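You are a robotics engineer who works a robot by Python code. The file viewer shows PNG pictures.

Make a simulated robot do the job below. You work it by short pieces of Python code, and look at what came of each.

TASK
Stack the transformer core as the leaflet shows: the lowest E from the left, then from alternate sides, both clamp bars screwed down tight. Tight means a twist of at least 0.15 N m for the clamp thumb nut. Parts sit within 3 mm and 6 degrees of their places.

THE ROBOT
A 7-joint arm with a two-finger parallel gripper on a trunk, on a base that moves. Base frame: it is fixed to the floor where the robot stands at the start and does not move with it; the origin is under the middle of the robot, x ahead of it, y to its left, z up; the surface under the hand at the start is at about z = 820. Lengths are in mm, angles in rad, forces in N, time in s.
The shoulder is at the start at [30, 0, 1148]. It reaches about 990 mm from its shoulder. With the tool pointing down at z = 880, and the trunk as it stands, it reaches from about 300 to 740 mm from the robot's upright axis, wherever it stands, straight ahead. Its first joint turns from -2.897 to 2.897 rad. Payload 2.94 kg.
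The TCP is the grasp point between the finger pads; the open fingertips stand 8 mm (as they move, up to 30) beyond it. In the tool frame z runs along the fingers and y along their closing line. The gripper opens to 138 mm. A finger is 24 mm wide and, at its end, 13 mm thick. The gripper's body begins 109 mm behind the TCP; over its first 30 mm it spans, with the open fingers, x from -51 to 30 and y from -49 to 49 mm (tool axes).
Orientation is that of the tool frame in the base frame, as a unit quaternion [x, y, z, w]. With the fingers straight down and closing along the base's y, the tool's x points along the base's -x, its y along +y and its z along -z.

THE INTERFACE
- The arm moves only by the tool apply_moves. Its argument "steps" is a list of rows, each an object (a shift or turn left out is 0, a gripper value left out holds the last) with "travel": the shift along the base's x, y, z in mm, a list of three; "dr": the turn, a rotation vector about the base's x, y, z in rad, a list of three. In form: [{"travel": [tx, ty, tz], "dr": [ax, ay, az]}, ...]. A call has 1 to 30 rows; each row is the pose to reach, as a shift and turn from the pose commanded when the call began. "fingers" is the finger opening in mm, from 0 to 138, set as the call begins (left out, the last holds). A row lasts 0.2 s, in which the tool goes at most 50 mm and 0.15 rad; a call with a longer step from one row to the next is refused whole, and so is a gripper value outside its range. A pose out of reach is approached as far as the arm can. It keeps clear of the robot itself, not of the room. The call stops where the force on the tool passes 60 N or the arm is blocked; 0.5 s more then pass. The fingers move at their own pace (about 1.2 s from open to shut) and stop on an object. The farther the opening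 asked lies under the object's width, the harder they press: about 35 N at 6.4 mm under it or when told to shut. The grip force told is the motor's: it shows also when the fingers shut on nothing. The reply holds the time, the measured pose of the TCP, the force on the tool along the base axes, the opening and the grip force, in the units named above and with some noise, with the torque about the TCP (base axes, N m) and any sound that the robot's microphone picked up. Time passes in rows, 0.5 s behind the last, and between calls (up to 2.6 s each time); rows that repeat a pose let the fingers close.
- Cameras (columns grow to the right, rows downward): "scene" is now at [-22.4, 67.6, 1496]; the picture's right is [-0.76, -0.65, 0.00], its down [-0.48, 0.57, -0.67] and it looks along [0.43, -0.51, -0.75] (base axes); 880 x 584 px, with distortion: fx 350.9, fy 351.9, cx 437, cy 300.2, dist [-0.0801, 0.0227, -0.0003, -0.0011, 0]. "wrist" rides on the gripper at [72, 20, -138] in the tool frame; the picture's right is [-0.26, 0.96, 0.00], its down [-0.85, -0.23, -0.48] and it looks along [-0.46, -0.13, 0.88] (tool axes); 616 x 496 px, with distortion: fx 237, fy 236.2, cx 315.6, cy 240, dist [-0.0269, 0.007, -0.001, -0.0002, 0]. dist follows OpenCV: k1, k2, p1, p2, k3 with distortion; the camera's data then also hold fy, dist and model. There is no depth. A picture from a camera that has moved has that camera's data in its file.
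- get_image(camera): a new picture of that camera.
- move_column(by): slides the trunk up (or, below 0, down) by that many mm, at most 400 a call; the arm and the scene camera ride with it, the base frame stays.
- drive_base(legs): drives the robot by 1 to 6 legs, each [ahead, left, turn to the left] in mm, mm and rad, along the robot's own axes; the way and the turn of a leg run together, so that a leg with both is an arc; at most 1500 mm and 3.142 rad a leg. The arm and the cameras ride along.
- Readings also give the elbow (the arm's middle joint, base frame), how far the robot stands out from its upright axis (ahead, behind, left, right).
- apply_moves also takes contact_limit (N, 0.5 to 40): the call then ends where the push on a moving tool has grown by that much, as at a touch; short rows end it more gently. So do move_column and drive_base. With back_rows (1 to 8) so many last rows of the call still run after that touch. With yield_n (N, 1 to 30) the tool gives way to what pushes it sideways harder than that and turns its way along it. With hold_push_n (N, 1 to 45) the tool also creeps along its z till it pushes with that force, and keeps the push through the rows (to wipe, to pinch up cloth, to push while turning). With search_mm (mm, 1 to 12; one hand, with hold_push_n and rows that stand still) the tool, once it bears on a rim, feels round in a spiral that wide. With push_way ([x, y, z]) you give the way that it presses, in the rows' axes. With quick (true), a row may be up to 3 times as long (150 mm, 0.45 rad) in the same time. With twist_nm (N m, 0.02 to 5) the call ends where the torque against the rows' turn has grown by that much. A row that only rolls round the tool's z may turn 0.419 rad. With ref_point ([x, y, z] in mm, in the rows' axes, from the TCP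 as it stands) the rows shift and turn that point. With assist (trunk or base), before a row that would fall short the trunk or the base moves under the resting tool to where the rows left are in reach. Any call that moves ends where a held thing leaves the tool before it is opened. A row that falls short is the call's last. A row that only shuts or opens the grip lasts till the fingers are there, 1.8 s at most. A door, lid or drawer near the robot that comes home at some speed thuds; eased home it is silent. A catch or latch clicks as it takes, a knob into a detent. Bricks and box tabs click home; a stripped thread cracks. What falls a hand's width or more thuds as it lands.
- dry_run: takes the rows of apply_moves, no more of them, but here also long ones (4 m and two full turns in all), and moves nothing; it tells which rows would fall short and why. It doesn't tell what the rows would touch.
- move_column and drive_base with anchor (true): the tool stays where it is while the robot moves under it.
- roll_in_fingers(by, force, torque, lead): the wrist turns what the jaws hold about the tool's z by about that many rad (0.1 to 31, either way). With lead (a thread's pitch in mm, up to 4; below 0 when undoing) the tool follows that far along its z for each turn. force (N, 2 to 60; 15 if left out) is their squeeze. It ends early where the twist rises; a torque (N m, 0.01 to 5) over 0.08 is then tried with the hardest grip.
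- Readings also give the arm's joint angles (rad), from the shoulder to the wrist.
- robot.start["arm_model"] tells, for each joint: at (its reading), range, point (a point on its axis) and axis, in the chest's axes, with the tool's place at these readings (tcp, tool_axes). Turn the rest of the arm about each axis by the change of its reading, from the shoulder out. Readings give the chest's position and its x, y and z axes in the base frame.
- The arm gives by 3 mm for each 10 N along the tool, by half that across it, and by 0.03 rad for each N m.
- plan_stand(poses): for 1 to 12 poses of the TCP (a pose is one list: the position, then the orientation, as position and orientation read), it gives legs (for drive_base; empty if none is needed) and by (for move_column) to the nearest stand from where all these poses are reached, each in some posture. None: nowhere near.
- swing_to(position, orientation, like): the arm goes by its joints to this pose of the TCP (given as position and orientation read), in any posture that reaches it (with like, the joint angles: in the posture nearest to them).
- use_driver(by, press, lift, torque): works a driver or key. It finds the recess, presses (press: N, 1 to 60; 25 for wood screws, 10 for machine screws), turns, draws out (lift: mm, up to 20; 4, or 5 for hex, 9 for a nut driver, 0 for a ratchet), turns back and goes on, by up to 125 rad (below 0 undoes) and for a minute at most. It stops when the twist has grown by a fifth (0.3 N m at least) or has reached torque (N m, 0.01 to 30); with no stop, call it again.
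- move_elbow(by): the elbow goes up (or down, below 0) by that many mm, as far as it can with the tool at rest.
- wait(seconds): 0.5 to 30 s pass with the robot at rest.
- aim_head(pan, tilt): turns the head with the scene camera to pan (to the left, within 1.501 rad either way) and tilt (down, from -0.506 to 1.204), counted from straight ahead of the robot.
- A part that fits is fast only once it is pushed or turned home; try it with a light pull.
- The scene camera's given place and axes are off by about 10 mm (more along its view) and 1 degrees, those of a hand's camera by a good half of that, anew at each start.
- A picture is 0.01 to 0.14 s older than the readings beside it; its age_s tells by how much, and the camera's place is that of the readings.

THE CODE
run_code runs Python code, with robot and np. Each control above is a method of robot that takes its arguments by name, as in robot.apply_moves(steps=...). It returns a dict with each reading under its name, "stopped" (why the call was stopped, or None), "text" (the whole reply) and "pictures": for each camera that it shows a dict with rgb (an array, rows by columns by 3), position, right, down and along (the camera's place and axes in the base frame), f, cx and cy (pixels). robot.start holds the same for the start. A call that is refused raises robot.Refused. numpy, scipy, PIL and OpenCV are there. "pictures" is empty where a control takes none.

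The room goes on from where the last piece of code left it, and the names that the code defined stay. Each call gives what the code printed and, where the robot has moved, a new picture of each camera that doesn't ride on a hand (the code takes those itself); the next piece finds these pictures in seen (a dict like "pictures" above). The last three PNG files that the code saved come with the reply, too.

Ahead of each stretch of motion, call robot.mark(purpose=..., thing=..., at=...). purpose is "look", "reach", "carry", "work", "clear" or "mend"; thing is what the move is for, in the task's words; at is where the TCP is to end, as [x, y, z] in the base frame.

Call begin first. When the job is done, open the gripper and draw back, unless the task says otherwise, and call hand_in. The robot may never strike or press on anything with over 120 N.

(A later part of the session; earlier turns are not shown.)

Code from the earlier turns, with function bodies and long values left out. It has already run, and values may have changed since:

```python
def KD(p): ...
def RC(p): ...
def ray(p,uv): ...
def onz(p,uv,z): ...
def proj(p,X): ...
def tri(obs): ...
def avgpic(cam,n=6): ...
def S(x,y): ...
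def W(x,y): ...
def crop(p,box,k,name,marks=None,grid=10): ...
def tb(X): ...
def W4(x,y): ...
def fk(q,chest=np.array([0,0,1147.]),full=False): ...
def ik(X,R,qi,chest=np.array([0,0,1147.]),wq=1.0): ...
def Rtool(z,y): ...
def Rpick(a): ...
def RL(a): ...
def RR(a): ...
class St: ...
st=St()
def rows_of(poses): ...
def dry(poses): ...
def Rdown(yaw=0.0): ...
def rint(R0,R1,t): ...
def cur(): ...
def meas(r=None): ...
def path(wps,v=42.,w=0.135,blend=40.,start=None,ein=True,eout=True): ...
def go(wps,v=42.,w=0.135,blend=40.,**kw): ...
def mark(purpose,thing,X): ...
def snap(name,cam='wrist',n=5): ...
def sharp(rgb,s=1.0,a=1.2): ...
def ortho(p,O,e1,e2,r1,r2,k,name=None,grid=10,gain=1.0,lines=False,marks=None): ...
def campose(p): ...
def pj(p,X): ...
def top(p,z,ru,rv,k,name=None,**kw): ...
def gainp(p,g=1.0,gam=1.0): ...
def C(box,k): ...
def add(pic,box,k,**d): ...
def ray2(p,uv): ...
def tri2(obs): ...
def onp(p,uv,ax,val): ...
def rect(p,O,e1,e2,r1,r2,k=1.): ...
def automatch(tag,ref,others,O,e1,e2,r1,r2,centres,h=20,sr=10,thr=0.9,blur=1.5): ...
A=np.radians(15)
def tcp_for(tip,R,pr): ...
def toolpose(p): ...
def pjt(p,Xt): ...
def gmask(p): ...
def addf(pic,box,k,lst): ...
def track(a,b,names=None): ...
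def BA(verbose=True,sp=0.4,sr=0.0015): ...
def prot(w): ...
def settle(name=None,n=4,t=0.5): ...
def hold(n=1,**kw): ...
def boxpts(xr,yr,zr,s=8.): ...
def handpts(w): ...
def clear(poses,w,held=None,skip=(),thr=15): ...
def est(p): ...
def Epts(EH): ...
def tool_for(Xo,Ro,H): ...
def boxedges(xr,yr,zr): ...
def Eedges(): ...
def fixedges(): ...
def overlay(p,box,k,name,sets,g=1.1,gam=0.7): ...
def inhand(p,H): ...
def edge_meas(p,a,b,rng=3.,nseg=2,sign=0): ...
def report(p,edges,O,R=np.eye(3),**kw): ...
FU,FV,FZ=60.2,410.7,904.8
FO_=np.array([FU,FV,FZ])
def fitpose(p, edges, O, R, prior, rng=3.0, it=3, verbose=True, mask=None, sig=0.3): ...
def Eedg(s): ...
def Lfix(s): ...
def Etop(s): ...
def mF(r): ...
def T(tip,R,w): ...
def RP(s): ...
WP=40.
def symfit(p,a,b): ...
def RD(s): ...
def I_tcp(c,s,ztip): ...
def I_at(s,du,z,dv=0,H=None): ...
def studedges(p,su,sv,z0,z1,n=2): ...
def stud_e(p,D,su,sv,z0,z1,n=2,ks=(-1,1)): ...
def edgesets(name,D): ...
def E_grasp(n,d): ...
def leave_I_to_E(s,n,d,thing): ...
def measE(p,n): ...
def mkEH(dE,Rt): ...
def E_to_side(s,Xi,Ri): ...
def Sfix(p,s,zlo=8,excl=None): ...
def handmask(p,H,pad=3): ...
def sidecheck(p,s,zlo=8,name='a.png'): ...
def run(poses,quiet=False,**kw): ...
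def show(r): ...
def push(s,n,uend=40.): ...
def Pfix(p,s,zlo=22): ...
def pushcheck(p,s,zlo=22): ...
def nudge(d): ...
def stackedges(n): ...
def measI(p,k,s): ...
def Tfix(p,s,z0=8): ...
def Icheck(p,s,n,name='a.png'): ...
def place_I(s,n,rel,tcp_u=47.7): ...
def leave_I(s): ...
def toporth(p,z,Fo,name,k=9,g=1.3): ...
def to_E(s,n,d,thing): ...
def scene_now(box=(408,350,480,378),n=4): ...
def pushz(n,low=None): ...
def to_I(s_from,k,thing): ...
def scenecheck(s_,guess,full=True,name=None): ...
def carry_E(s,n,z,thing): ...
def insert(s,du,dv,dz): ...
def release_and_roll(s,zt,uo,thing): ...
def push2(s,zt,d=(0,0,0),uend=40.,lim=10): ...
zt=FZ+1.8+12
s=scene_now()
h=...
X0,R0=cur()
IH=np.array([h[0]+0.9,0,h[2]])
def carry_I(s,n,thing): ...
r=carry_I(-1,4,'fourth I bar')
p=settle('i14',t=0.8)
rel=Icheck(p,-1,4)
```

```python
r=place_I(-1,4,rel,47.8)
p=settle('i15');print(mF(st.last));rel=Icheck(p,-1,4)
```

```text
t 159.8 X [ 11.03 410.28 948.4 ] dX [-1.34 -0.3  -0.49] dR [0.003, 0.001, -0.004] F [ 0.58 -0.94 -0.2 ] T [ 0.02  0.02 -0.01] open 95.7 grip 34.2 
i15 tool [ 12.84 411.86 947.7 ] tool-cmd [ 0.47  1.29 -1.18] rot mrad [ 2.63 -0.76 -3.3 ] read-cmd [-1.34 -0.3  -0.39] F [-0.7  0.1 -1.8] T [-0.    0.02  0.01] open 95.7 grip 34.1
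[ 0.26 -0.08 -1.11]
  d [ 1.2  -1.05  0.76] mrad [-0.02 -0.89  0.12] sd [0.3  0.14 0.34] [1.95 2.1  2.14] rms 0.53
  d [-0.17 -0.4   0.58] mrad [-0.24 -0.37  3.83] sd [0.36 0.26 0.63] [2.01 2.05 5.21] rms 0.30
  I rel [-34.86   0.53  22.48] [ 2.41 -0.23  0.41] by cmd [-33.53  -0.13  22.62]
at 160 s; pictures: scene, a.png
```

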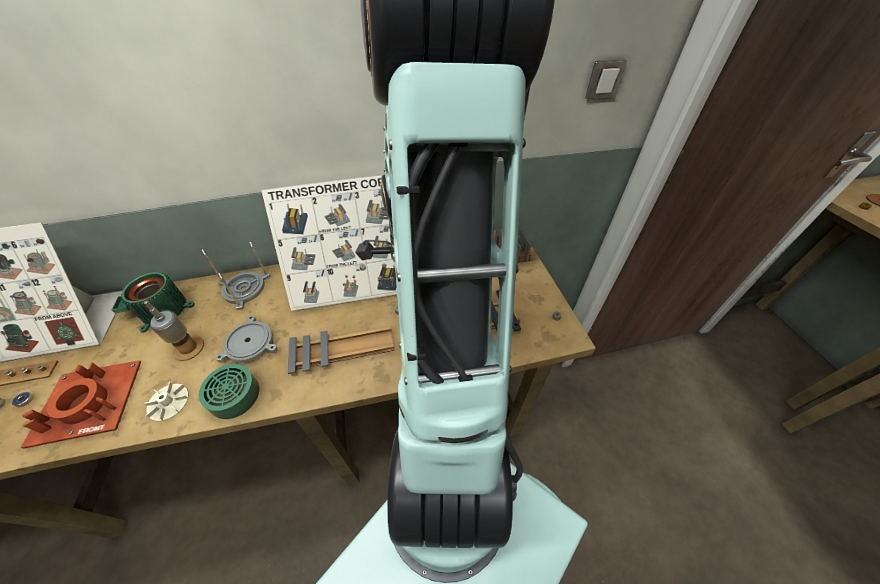

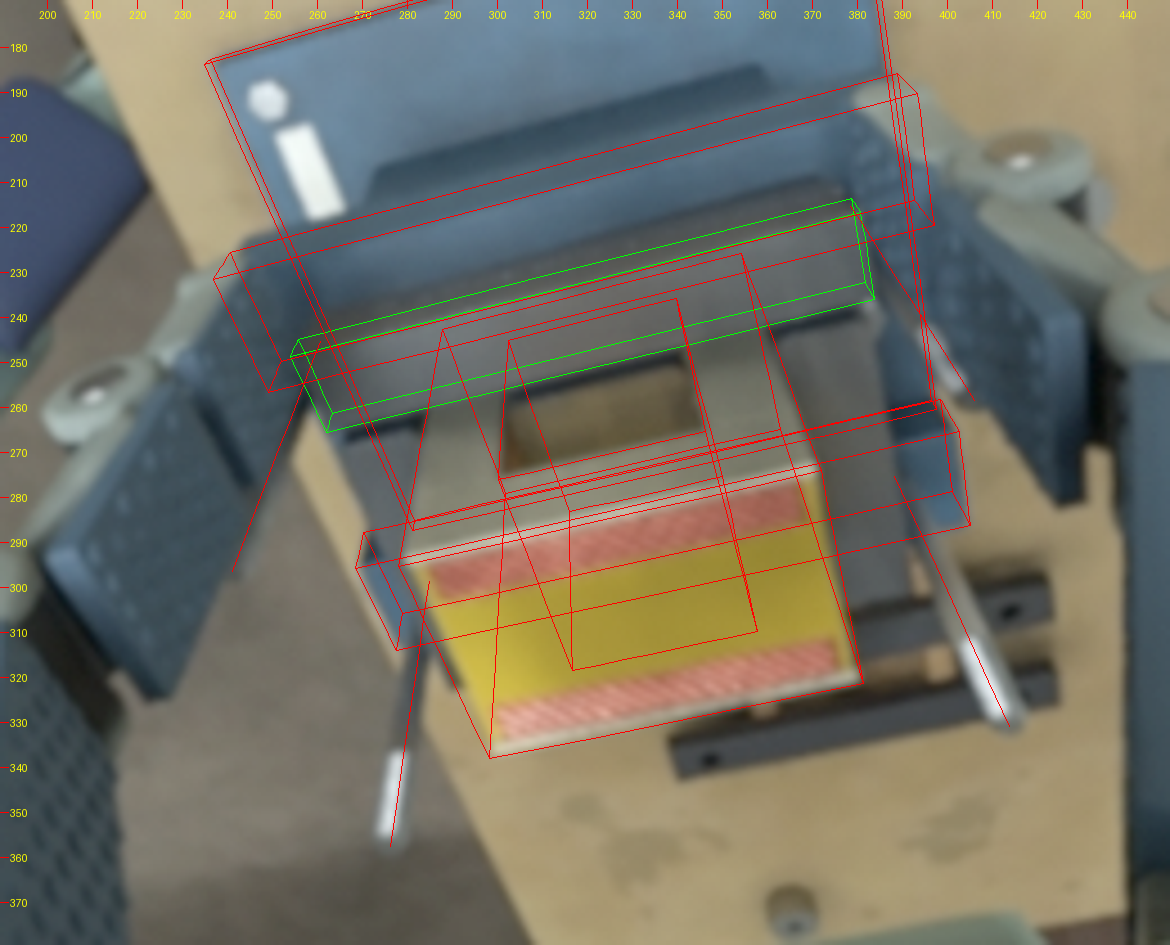

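```python
X0,R0=cur();r=run([(X0+[1.3,-0.2,-0.3],R0),(X0+[1.5,-0.2,-1.3],R0)])
r=leave_I(-1)
p=settle('i16')
Fo,Fr=fitpose(p,Tfix(p,-1,30),FO_+(toolpose(p)[0]-p['cmd'][0]),np.eye(3),[1.5,1.5,.7,.002,.002,.003],verbose=1)
toporth(p,24,Fo,'b.png',k=7,g=1.3)
r=to_E(-1,5,11,'fifth E')
p=settle('g5a');print(r['joint angles'])
dE,Rt=measE(p,5);EH=mkEH(dE,Rt);depth=abs((Rpick(A)@(np.array([0,0,prot(6)])-EH[0]))[2]);print(EH[0],depth)
crop(gainp(p,1.2,0.6),(210,110,430,330),4,'a.png')
```

```text
t 161.0 X [ 14.05 410.43 946.5 ] dX [ 0.18  0.05 -1.09] dR [0.003, 0.001, -0.004] F [-1.32 -0.24 -1.2 ] T [0.   0.   0.02] open 95.7 grip 33.8 
t 162.7 X [  -1.51  410.46 1008.9 ] dX [ 0.62  0.08 -1.02] dR [0.003, 0.001, -0.004] F [-0.22 -0.04  0.4 ] T [ 0.   -0.02  0.02] open 105.1 grip 0.1 
i16 tool [  -1.99  410.23 1010.03] tool-cmd [ 0.14 -0.14  0.11] rot mrad [ 0.96  0.77 -3.49] read-cmd [ 0.9   0.04 -1.42] F [0.32 0.24 0.  ] T [-0.01 -0.01  0.02] open 105.1 grip 0.1
  d [ 0.68 -0.53  1.5 ] mrad [ 0.01 -0.7  -1.56] sd [0.32 0.16 0.57] [1.97 2.11 2.46] rms 0.41
clear: {} 4 rows
clear: {'rack': (6.6, 16, 'hand')} 17 rows
t 167.7 X [305.47 652.1  903.4 ] dX [-1.63 -1.11 -1.06] dR [-0.002, 0.003, -0.002] F [-0.18  0.24 -0.9 ] T [ 0.01 -0.02 -0.01] open 17.3 grip 0.0 
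g5a tool [307.15 652.63 903.67] tool-cmd [ 0.05 -0.58 -0.79] rot mrad [-1.07  2.81 -3.36] read-cmd [-1.57 -1.19 -0.56] F [-0.68  0.74  0.2 ] T [ 0.    0.   -0.02] open 17.3 grip 0.0
[1.33, 1.04, 0.318, 1.063, -0.183, 0.843, -0.44]
  d [ 0.73 -0.39  0.03] mrad [  0.06  -0.51 -26.7 ] sd [0.23 0.57 1.12] [ 2.   20.01  4.77] rms 0.08
  E-tool [  0.68   7.28 -14.64]
[-3.26  0.   16.02] 11.83083702140461
at 168 s; pictures: scene, b.png, a.png
```

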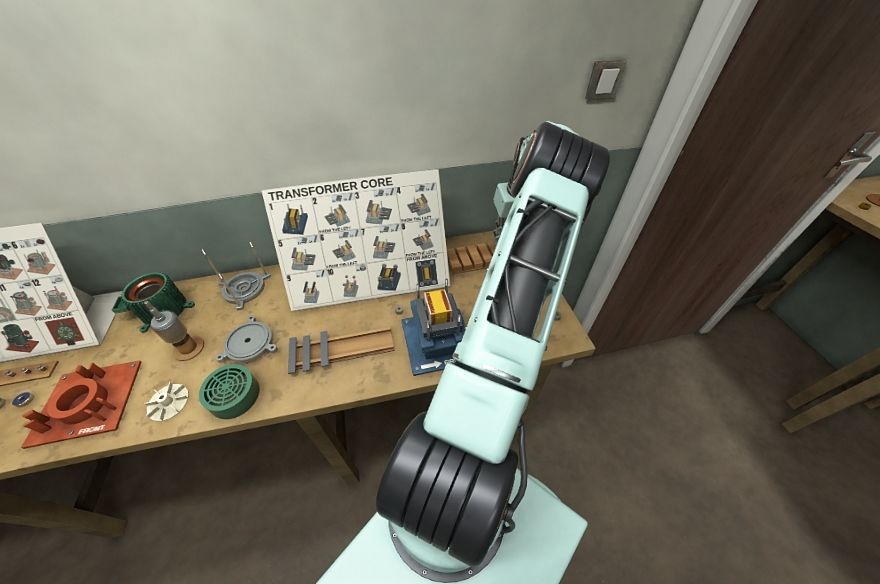

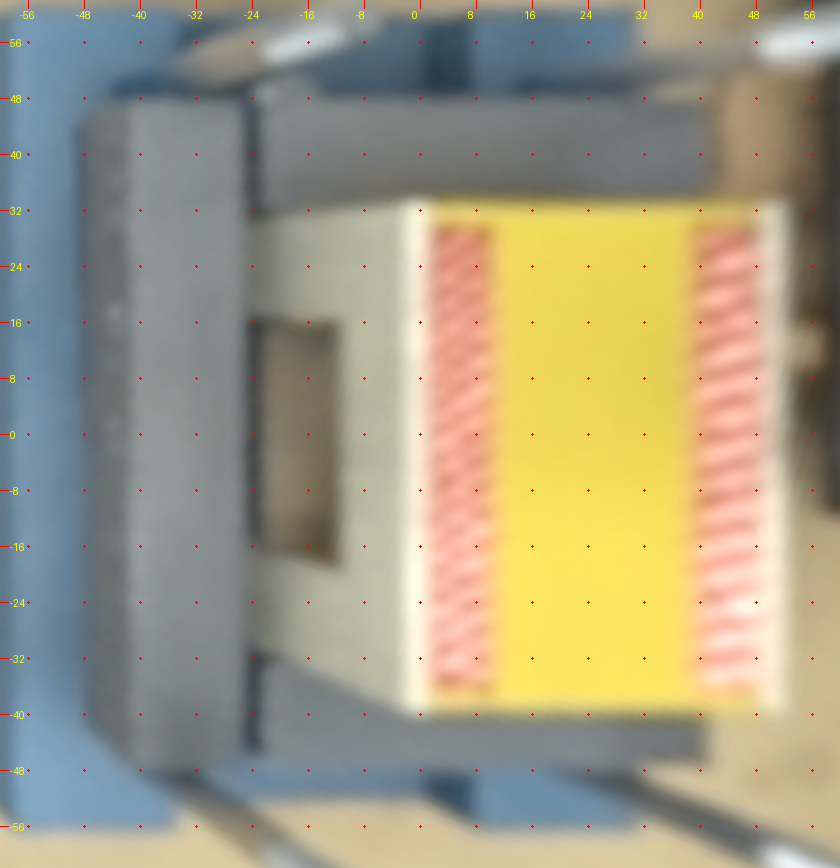

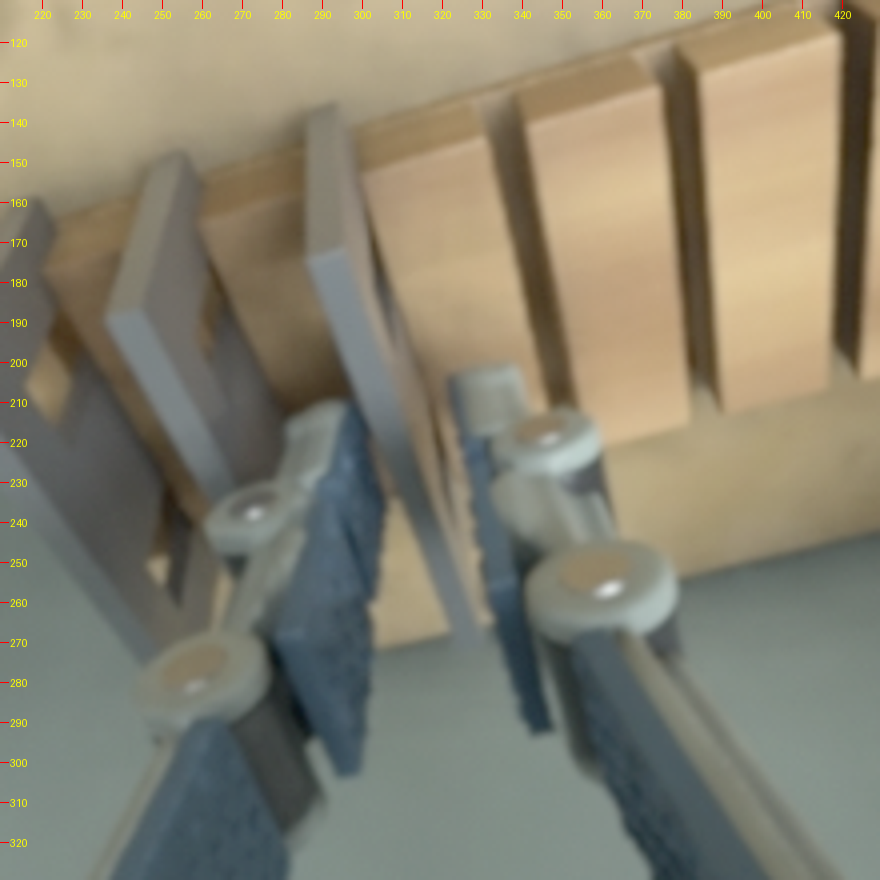

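```python
r=carry_E(-1,5,33,'fifth E')
p=settle('l12',t=0.8);sidecheck(p,-1,26)
scenecheck(-1,[-104,0,33],name='b.png')
```

```text
t 168.9 X [305.91 652.68 904.1 ] dX [-1.19 -0.53 -0.36] dR [-0.002, 0.001, -0.002] F [ 0.75  0.13 -0.04] T [ 0.   -0.1   0.01] open 5.8 grip 34.5 
clear: {'rack': (0.0, 0, 'held'), 'stud-1-1': (5.3, 20, 'held'), 'stud-1+1': (5.4, 20, 'held')} 21 rows
t 174.2 X [-57.19 403.88 935.7 ] dX [ 1.24  0.48 -2.1 ] dR [0.004, 0.002, -0.004] F [ 0.54  0.28 -2.5 ] T [-0.04  0.1   0.  ] open 5.8 grip 34.6 
[-0.045, 1.119, 0.094, 1.85, -1.114, 1.724, 1.456] [367.3, 16.4, 1272.0]
l12 tool [-58.36 403.77 936.4 ] tool-cmd [ 0.07  0.37 -1.4 ] rot mrad [ 2.8  -0.05 -2.43] read-cmd [ 1.1  0.5 -2.1] F [-0.32 -0.24 -3.5 ] T [-0.05  0.04  0.02] open 5.8 grip 34.7
  d [-0.22 -0.95  0.94] mrad [ 0.78 -0.32  0.14] sd [0.64 0.33 0.23] [2.18 2.03 2.01] rms 0.61
  d [ 0.03  0.3  -0.18] mrad [-2.32  3.45 -0.97] sd [0.29 0.19 0.21] [4.16 3.6  2.96] rms 0.22
E origin rel [-103.72    1.25   31.93] tip [-39.72   1.02  31.7 ]  unfitted [-103.76    0.91   32.08] [-39.76   0.76  32.09]
  shift [-0.14 -0.  ] cc 0.975
  d [-0.39 -1.41 -0.01] mrad [-0.82  0.27 -1.77] sd [0.28 0.49 0.1 ] [3.11 3.01 6.98] rms 0.21
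  scene E rel [-104.39   -1.41   32.99]
at 175 s; pictures: scene, a.png, b.png
```

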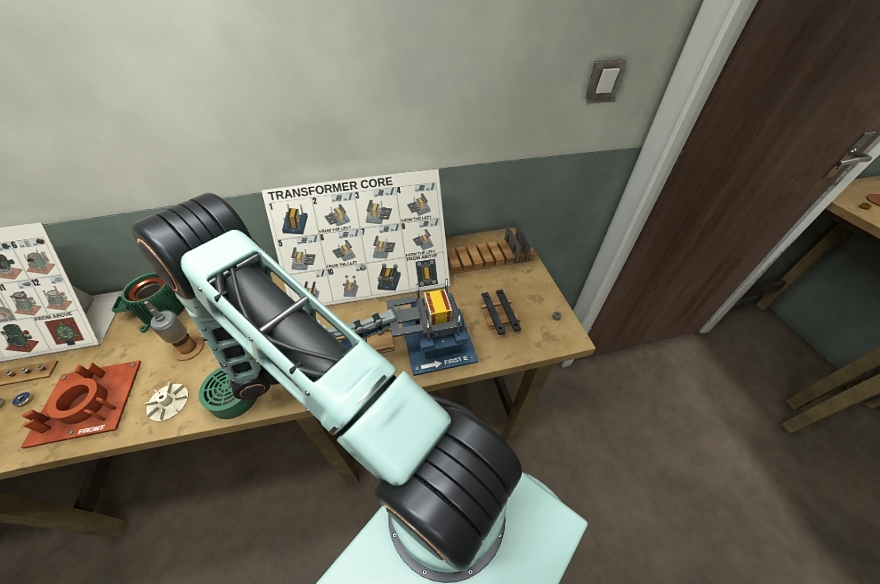

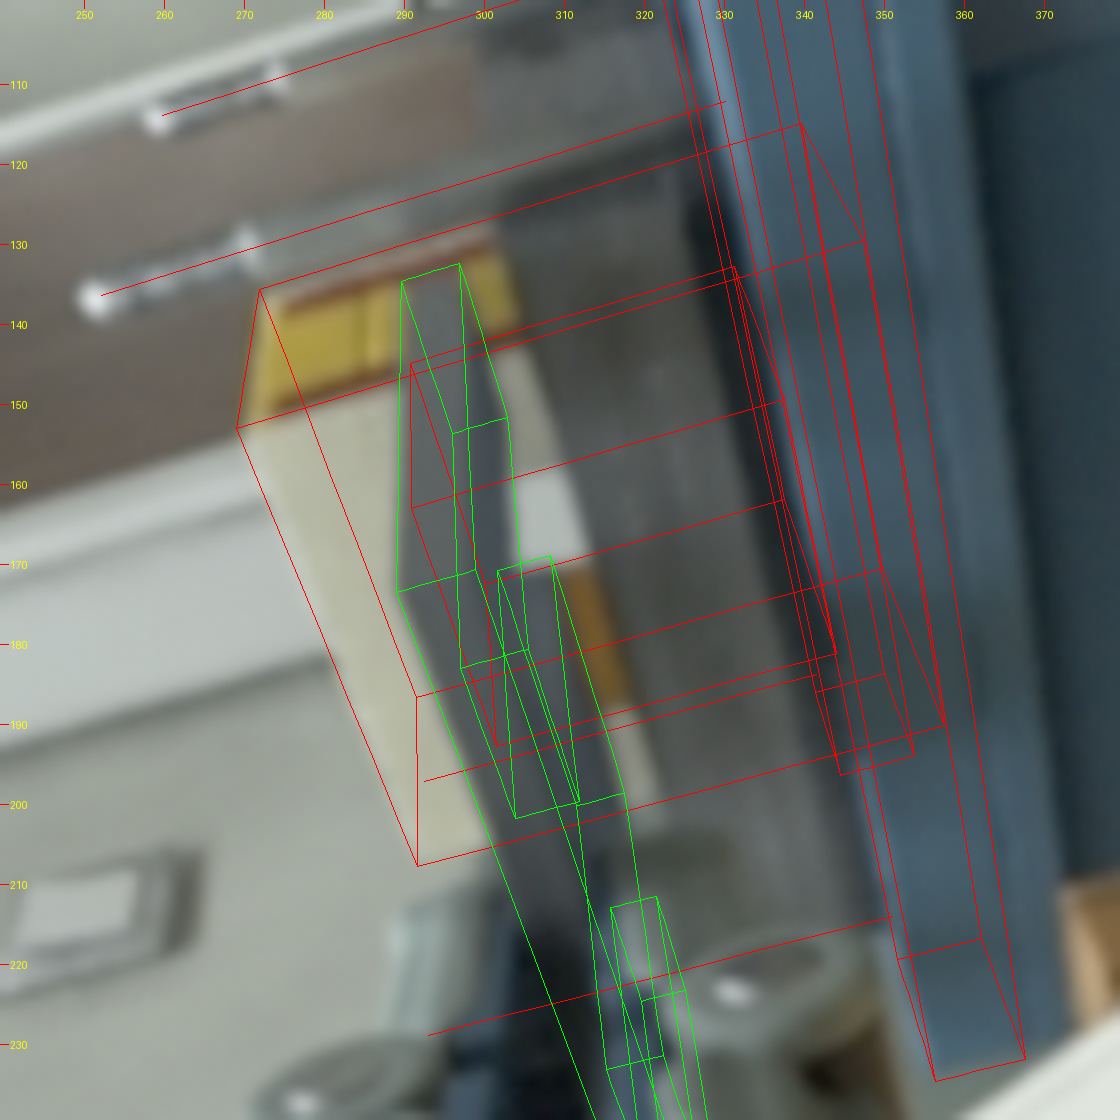

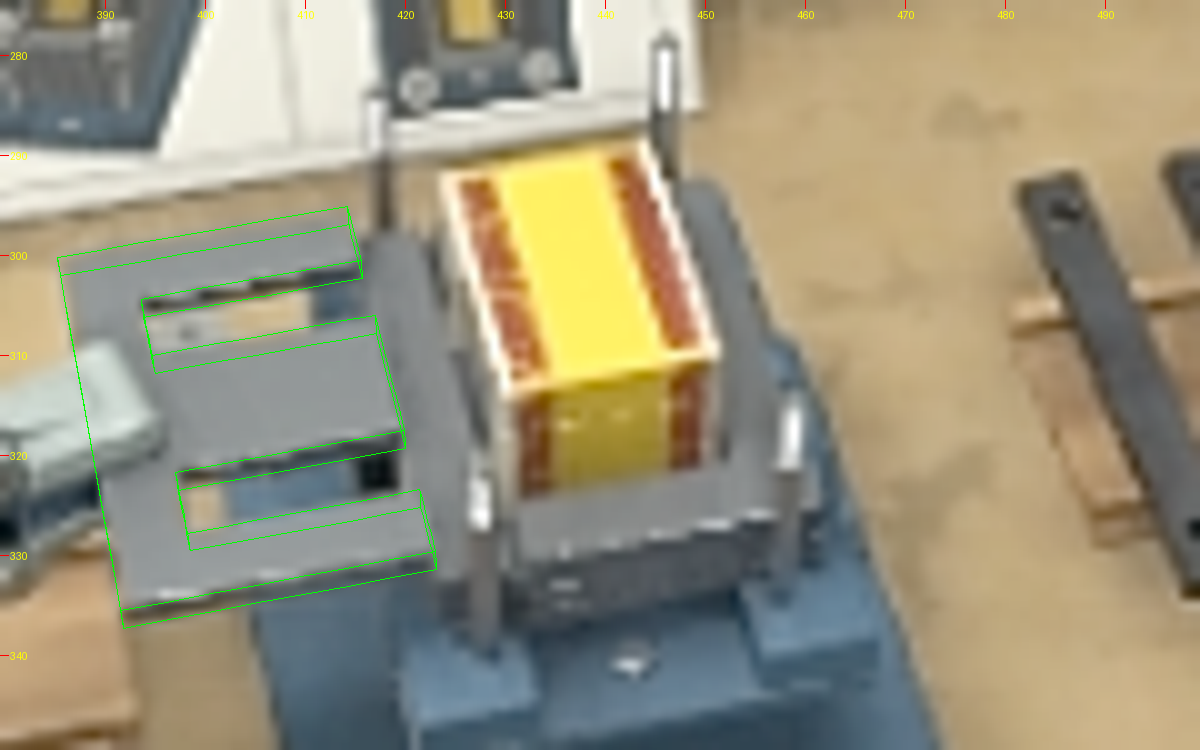

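```python
r=insert(-1,44.5,-0.3,-4.2)
p=settle('l13');print(mF(st.last));sidecheck(p,-1,32)
```

```text
t 177.8 X [-13.51 402.78 932.  ] dX [ 0.42 -0.32 -1.6 ] dR [0.003, 0.001, -0.002] F [-0.68  0.74 -2.1 ] T [-0.03  0.06  0.01] open 5.8 grip 34.4 
l13 tool [-13.68 403.34 933.6 ] tool-cmd [0.25 0.24 0.  ] rot mrad [ 1.49 -0.41 -1.73] read-cmd [ 0.34 -0.38 -1.9 ] F [ 0.46 -0.28 -1.9 ] T [-0.02  0.07  0.02] open 5.8 grip 34.2
[ 0.19  0.   -2.39]
  d [-0.11 -0.37  1.02] mrad [ 0.62 -0.02  0.06] sd [0.59 0.34 0.23] [2.12 1.99 2.  ] rms 0.66
  d [-0.07  0.37 -0.38] mrad [-4.31 15.64 -4.5 ] sd [0.31 0.23 0.27] [6.87 5.99 4.47] rms 0.55
E origin rel [-59.44   0.43  27.42] tip [ 4.55  0.03 26.44]  unfitted [-59.38   0.04  27.8 ] [ 4.62 -0.07 27.83]
at 178 s; pictures: scene, a.png
```

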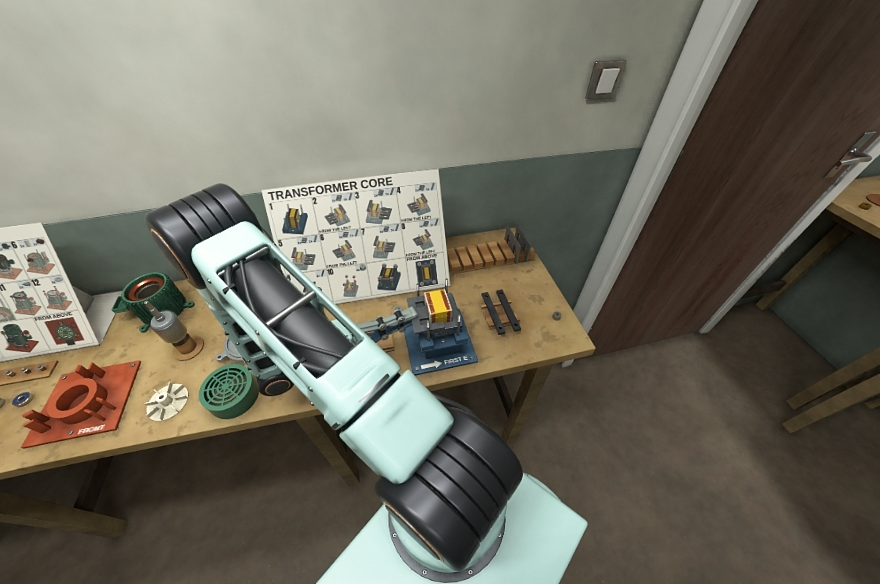

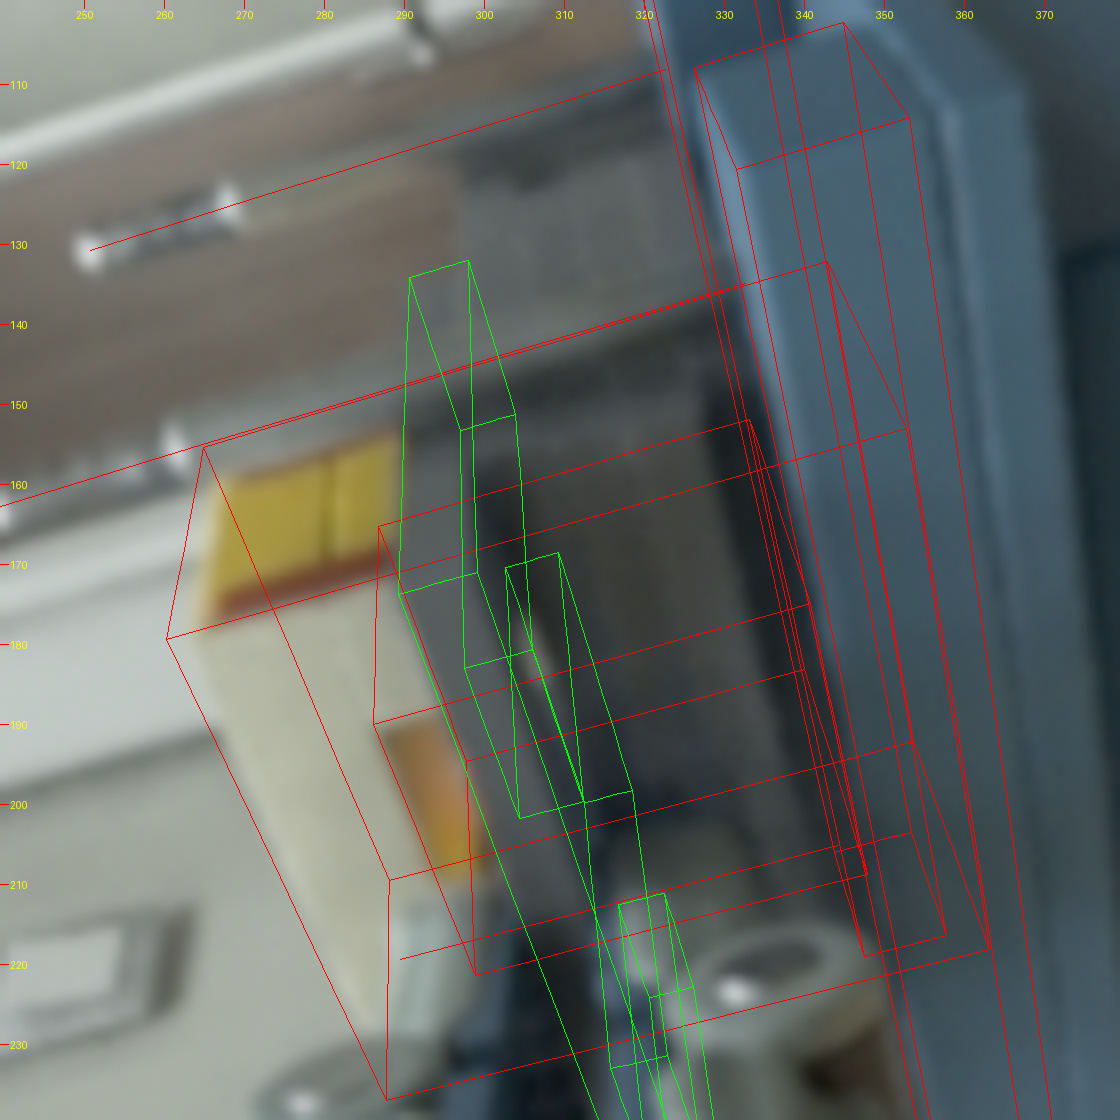

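```python
def release_and_roll(s,zt,uo,thing,dz0=0.):
    X0,R0=cur();Xr=X0+[s*22,0,dz0+0.8]
    mark('clear',thing,Xr)
    r=run([(X0+[0,0,dz0],R0)]+path([(Xr,R0)],v=12,start=(X0+[0,0,dz0],R0)),fingers=13)
    if r['stopped']: return r
    pl=path([T([FU+s*(uo+12),FV-2,max(zt,X0[2])+5],rint(R0,RP(s),0.5),WP)+(10,),T([FU+s*(uo+4),FV,zt],RP(s),WP)],v=30,w=0.145)
    clear(pl,WP,thr=10)
    mark('work',thing,tcp_for([FU+s*40,FV,zt],RP(s),prot(WP)))
    return run(pl,fingers=WP)
zt=FZ+7.8+12
r=release_and_roll(-1,zt,60,'fifth E',-0.6)
p=settle('l14');Fo,Fr=pushcheck(p,-1,36)
crop(gainp(p,1.1,0.7),(200,90,440,290),4,'a.png')
```

```text
t 180.1 X [-36.52 401.57 934.2 ] dX [-0.6  -1.53  0.4 ] dR [0.004, 0.002, -0.004] F [0.48 0.86 0.  ] T [ 0.02  0.04 -0.02] open 12.9 grip 0.0 
clear: {} 14 rows
t 183.4 X [-34.31 410.25 923.7 ] dX [-0.52 -0.45 -0.9 ] dR [-0.002, -0.004, 0.003] F [-0.16 -0.62  0.3 ] T [-0.    0.02  0.  ] open 40.0 grip 0.1 
l14 tool [-33.  410.8 923.5] tool-cmd [ 0.8  0.1 -1.1] rot mrad [ 0.82 -2.06  1.75] read-cmd [-0.52 -0.45 -0.7 ] F [-0.2  0.1  1.1] T [ 0.01  0.01 -0.01] open 40.0 grip 0.0
  d [-0.29 -0.11 -0.18] mrad [ 0.76 -0.2  -0.26] sd [0.44 0.14 0.17] [1.93 2.   1.99] rms 0.10
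  pad bottom corner rel [-63.68   0.17   8.44] cmd [-63.99   0.     8.2 ]
at 184 s; pictures: scene, a.png
```

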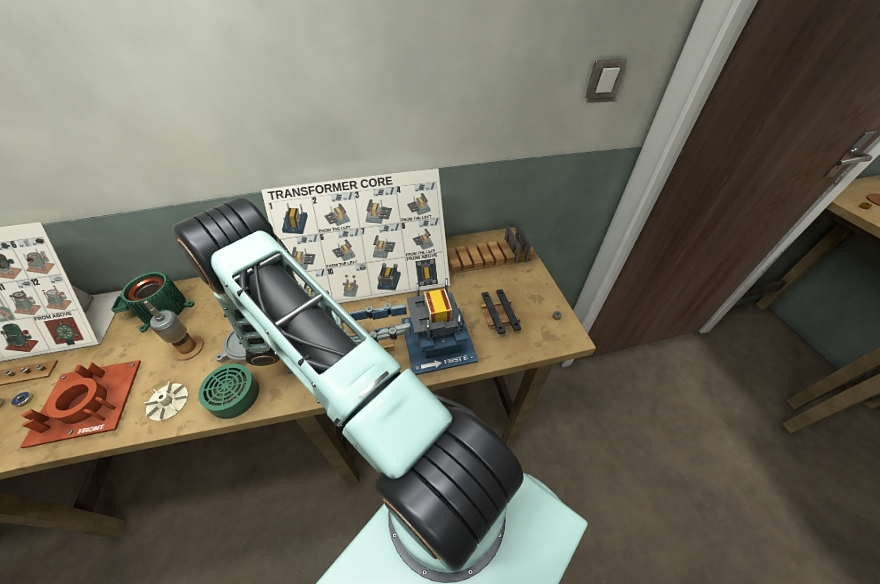

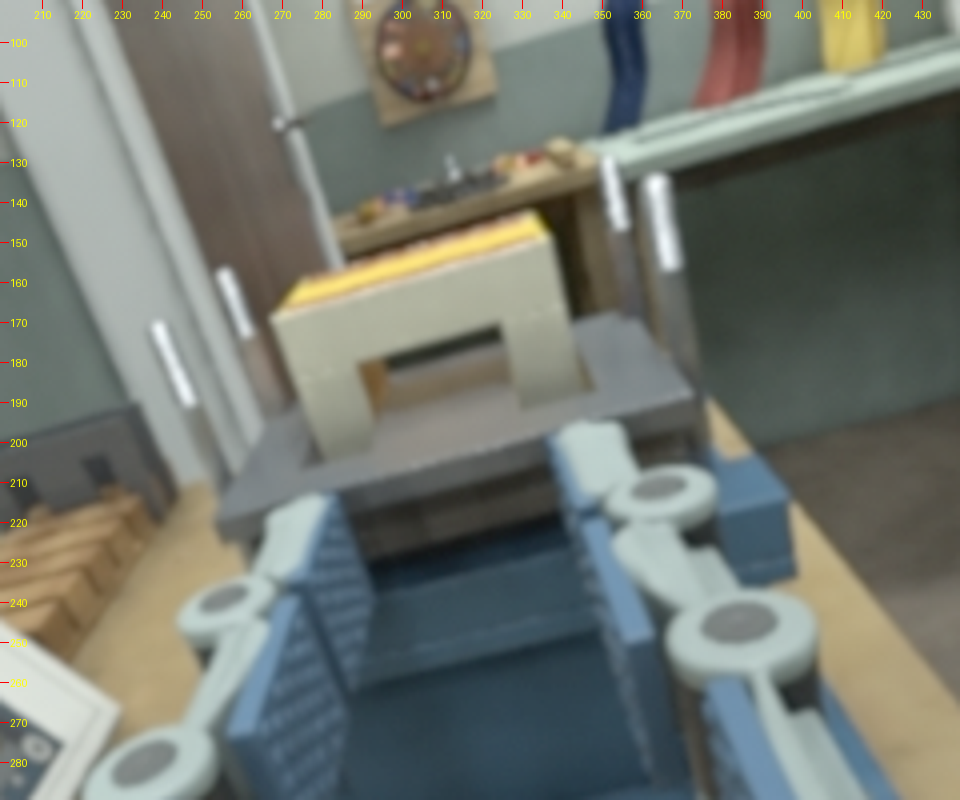

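```python
r=push2(-1,zt,uend=39.7)
p=settle('l15');print(mF(st.last));Fo,Fr=pushcheck(p,-1,36)
s=scene_now();overlay(s,(395,275,475,350),12,'b.png',[(stackedges(5),(0,255,0))])
OFFI=13.9
if not r['stopped']:
    r=to_I(-1,5,'fifth I bar')
    p=settle('i17');print(r['joint angles'])
    h=measI(p,5,1)
    crop(gainp(p,1.1,0.7),(170,130,470,350),4,'a.png')
```

```text
t 185.5 X [-10.45 410.85 924.9 ] dX [-0.96  0.15  0.3 ] dR [0.002, -0.003, 0.003] F [-1.9   0.19  0.7 ] T [ 0.01 -0.    0.02] open 40.0 grip 0.0 
l15 tool [ -9.87 411.55 923.97] tool-cmd [-0.38  0.85 -0.63] rot mrad [ 1.23 -0.35  3.08] read-cmd [-0.82  0.13  0.3 ] F [-2.78  0.03  0.  ] T [ 0.01 -0.   -0.01] open 40.0 grip 0.0
[-3.01  0.1  -0.18]
  d [ 0.46 -0.69 -0.25] mrad [ 0.8   0.   -0.24] sd [0.4  0.14 0.16] [1.89 1.99 1.97] rms 0.13
  pad bottom corner rel [-40.15   0.79   8.46] cmd [-39.69   0.     8.2 ]
  shift [ 0.11 -0.4 ] cc 0.879
clear: {} 14 rows
t 189.9 X [-188.32  438.83  855.2 ] dX [-0.02 -0.78 -0.9 ] dR [0.004, -0.002, -0.004] F [ 0.32 -0.76 -0.1 ] T [-0.03  0.   -0.02] open 108.1 grip 0.1 
i17 tool [-187.72  439.27  855.52] tool-cmd [ 0.58 -0.34 -0.58] rot mrad [ 3.   -0.55 -2.1 ] read-cmd [ 0.08 -0.58 -1.  ] F [ 0.  -0.5  0.1] T [ 0.02 -0.01 -0.02] open 108.1 grip 0.0
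[0.635, 0.705, 0.466, 1.972, -0.559, 0.59, -0.712]
  d [-0.87  0.87  0.23] mrad [0.01 0.16 2.32] sd [0.23 0.17 0.38] [1.99 2.   4.25] rms 0.11
  in hand [-14.79  -0.77  21.07] yaw mrad 4.419210756180975
at 190 s; pictures: scene, b.png, a.png
```

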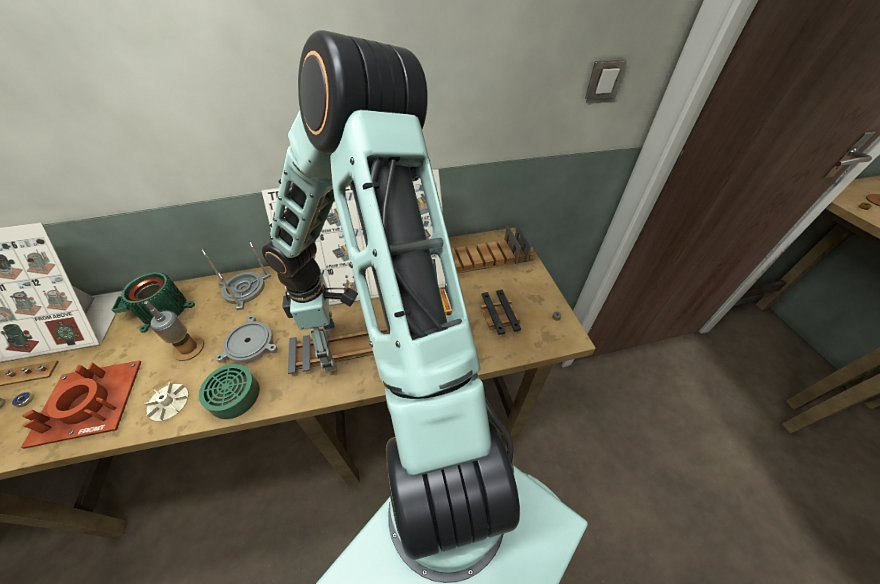

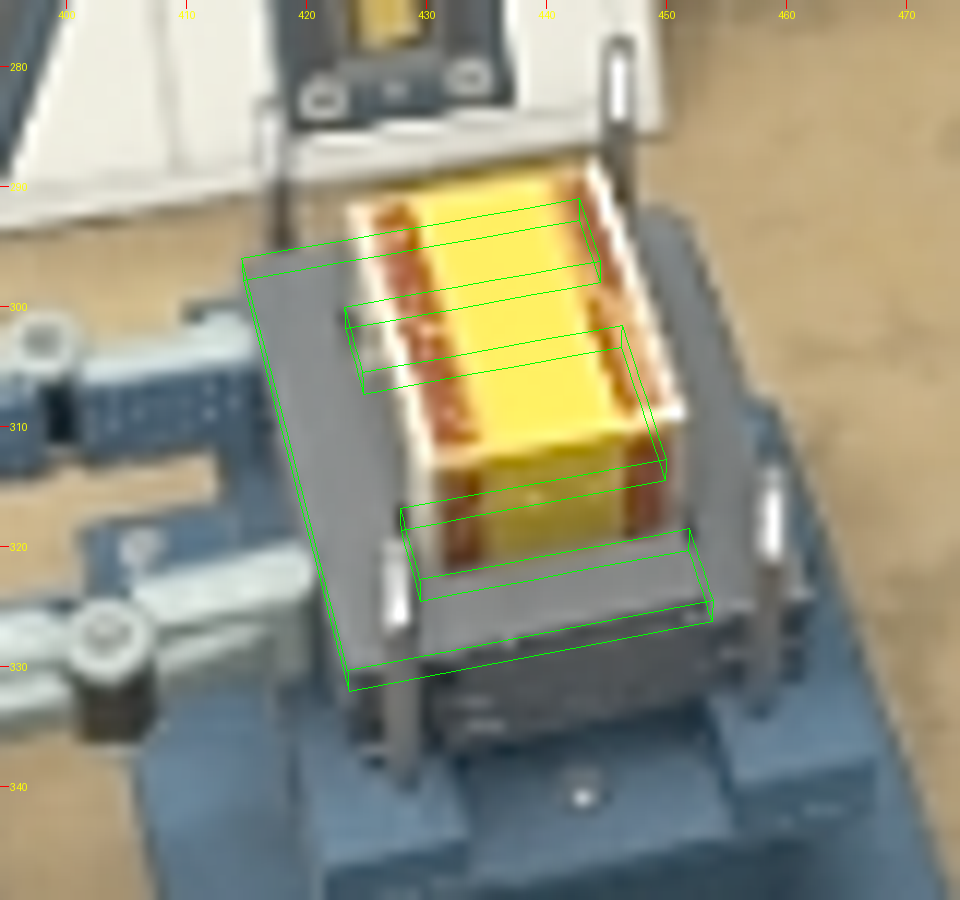

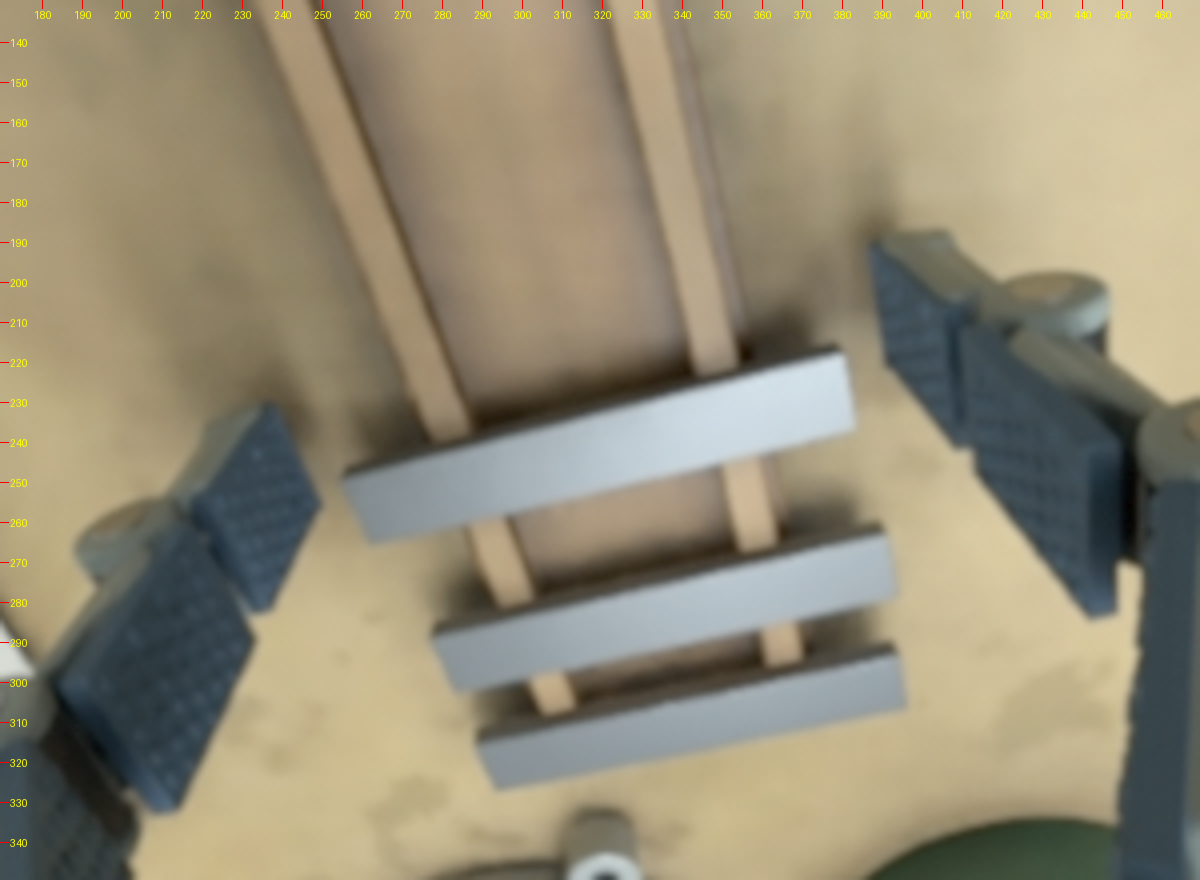

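```python
IH=np.array([h[0],0,h[2]])
r=carry_I(1,5,'fifth I bar')
p=settle('i18',t=0.8);rel=Icheck(p,1,5)
```

```text
t 191.6 X [-188.22  439.03  855.4 ] dX [ 0.08 -0.58 -0.7 ] dR [0.006, -0.001, -0.004] F [ 0.11 -0.01  0.28] T [0.01 0.03 0.02] open 96.0 grip 34.0 
clear: {'Irest': (12.8, 0, 'held'), 'stud+1-1': (3.9, 15, 'held'), 'stud+1+1': (4.1, 15, 'held')} 16 rows
t 195.4 X [122.65 411.97 960.2 ] dX [1.66 1.27 1.33] dR [0.004, -0.002, -0.004] F [-0.74  0.82 -0.4 ] T [-0.   -0.01  0.01] open 96.0 grip 34.4 
i18 tool [120.28 411.58 960.13] tool-cmd [-0.71  0.88  1.27] rot mrad [ 4.83 -0.9  -1.17] read-cmd [1.6  1.35 1.53] F [-0.6  0.3 -0.1] T [-0.   -0.03  0.  ] open 96.0 grip 34.2
  d [ 0.31 -1.63 -0.06] mrad [-0.    1.29  0.09] sd [0.25 0.15 0.28] [1.95 2.36 2.19] rms 0.33
  d [ 0.04 -0.19  0.07] mrad [-0.01  0.28  0.73] sd [0.18 0.16 0.26] [1.99 2.02 4.16] rms 0.20
  I rel [45.7   1.56 33.18] [ 4.83 -1.91 -0.53] by cmd [46.  0. 33.]
at 196 s; pictures: scene, a.png
```

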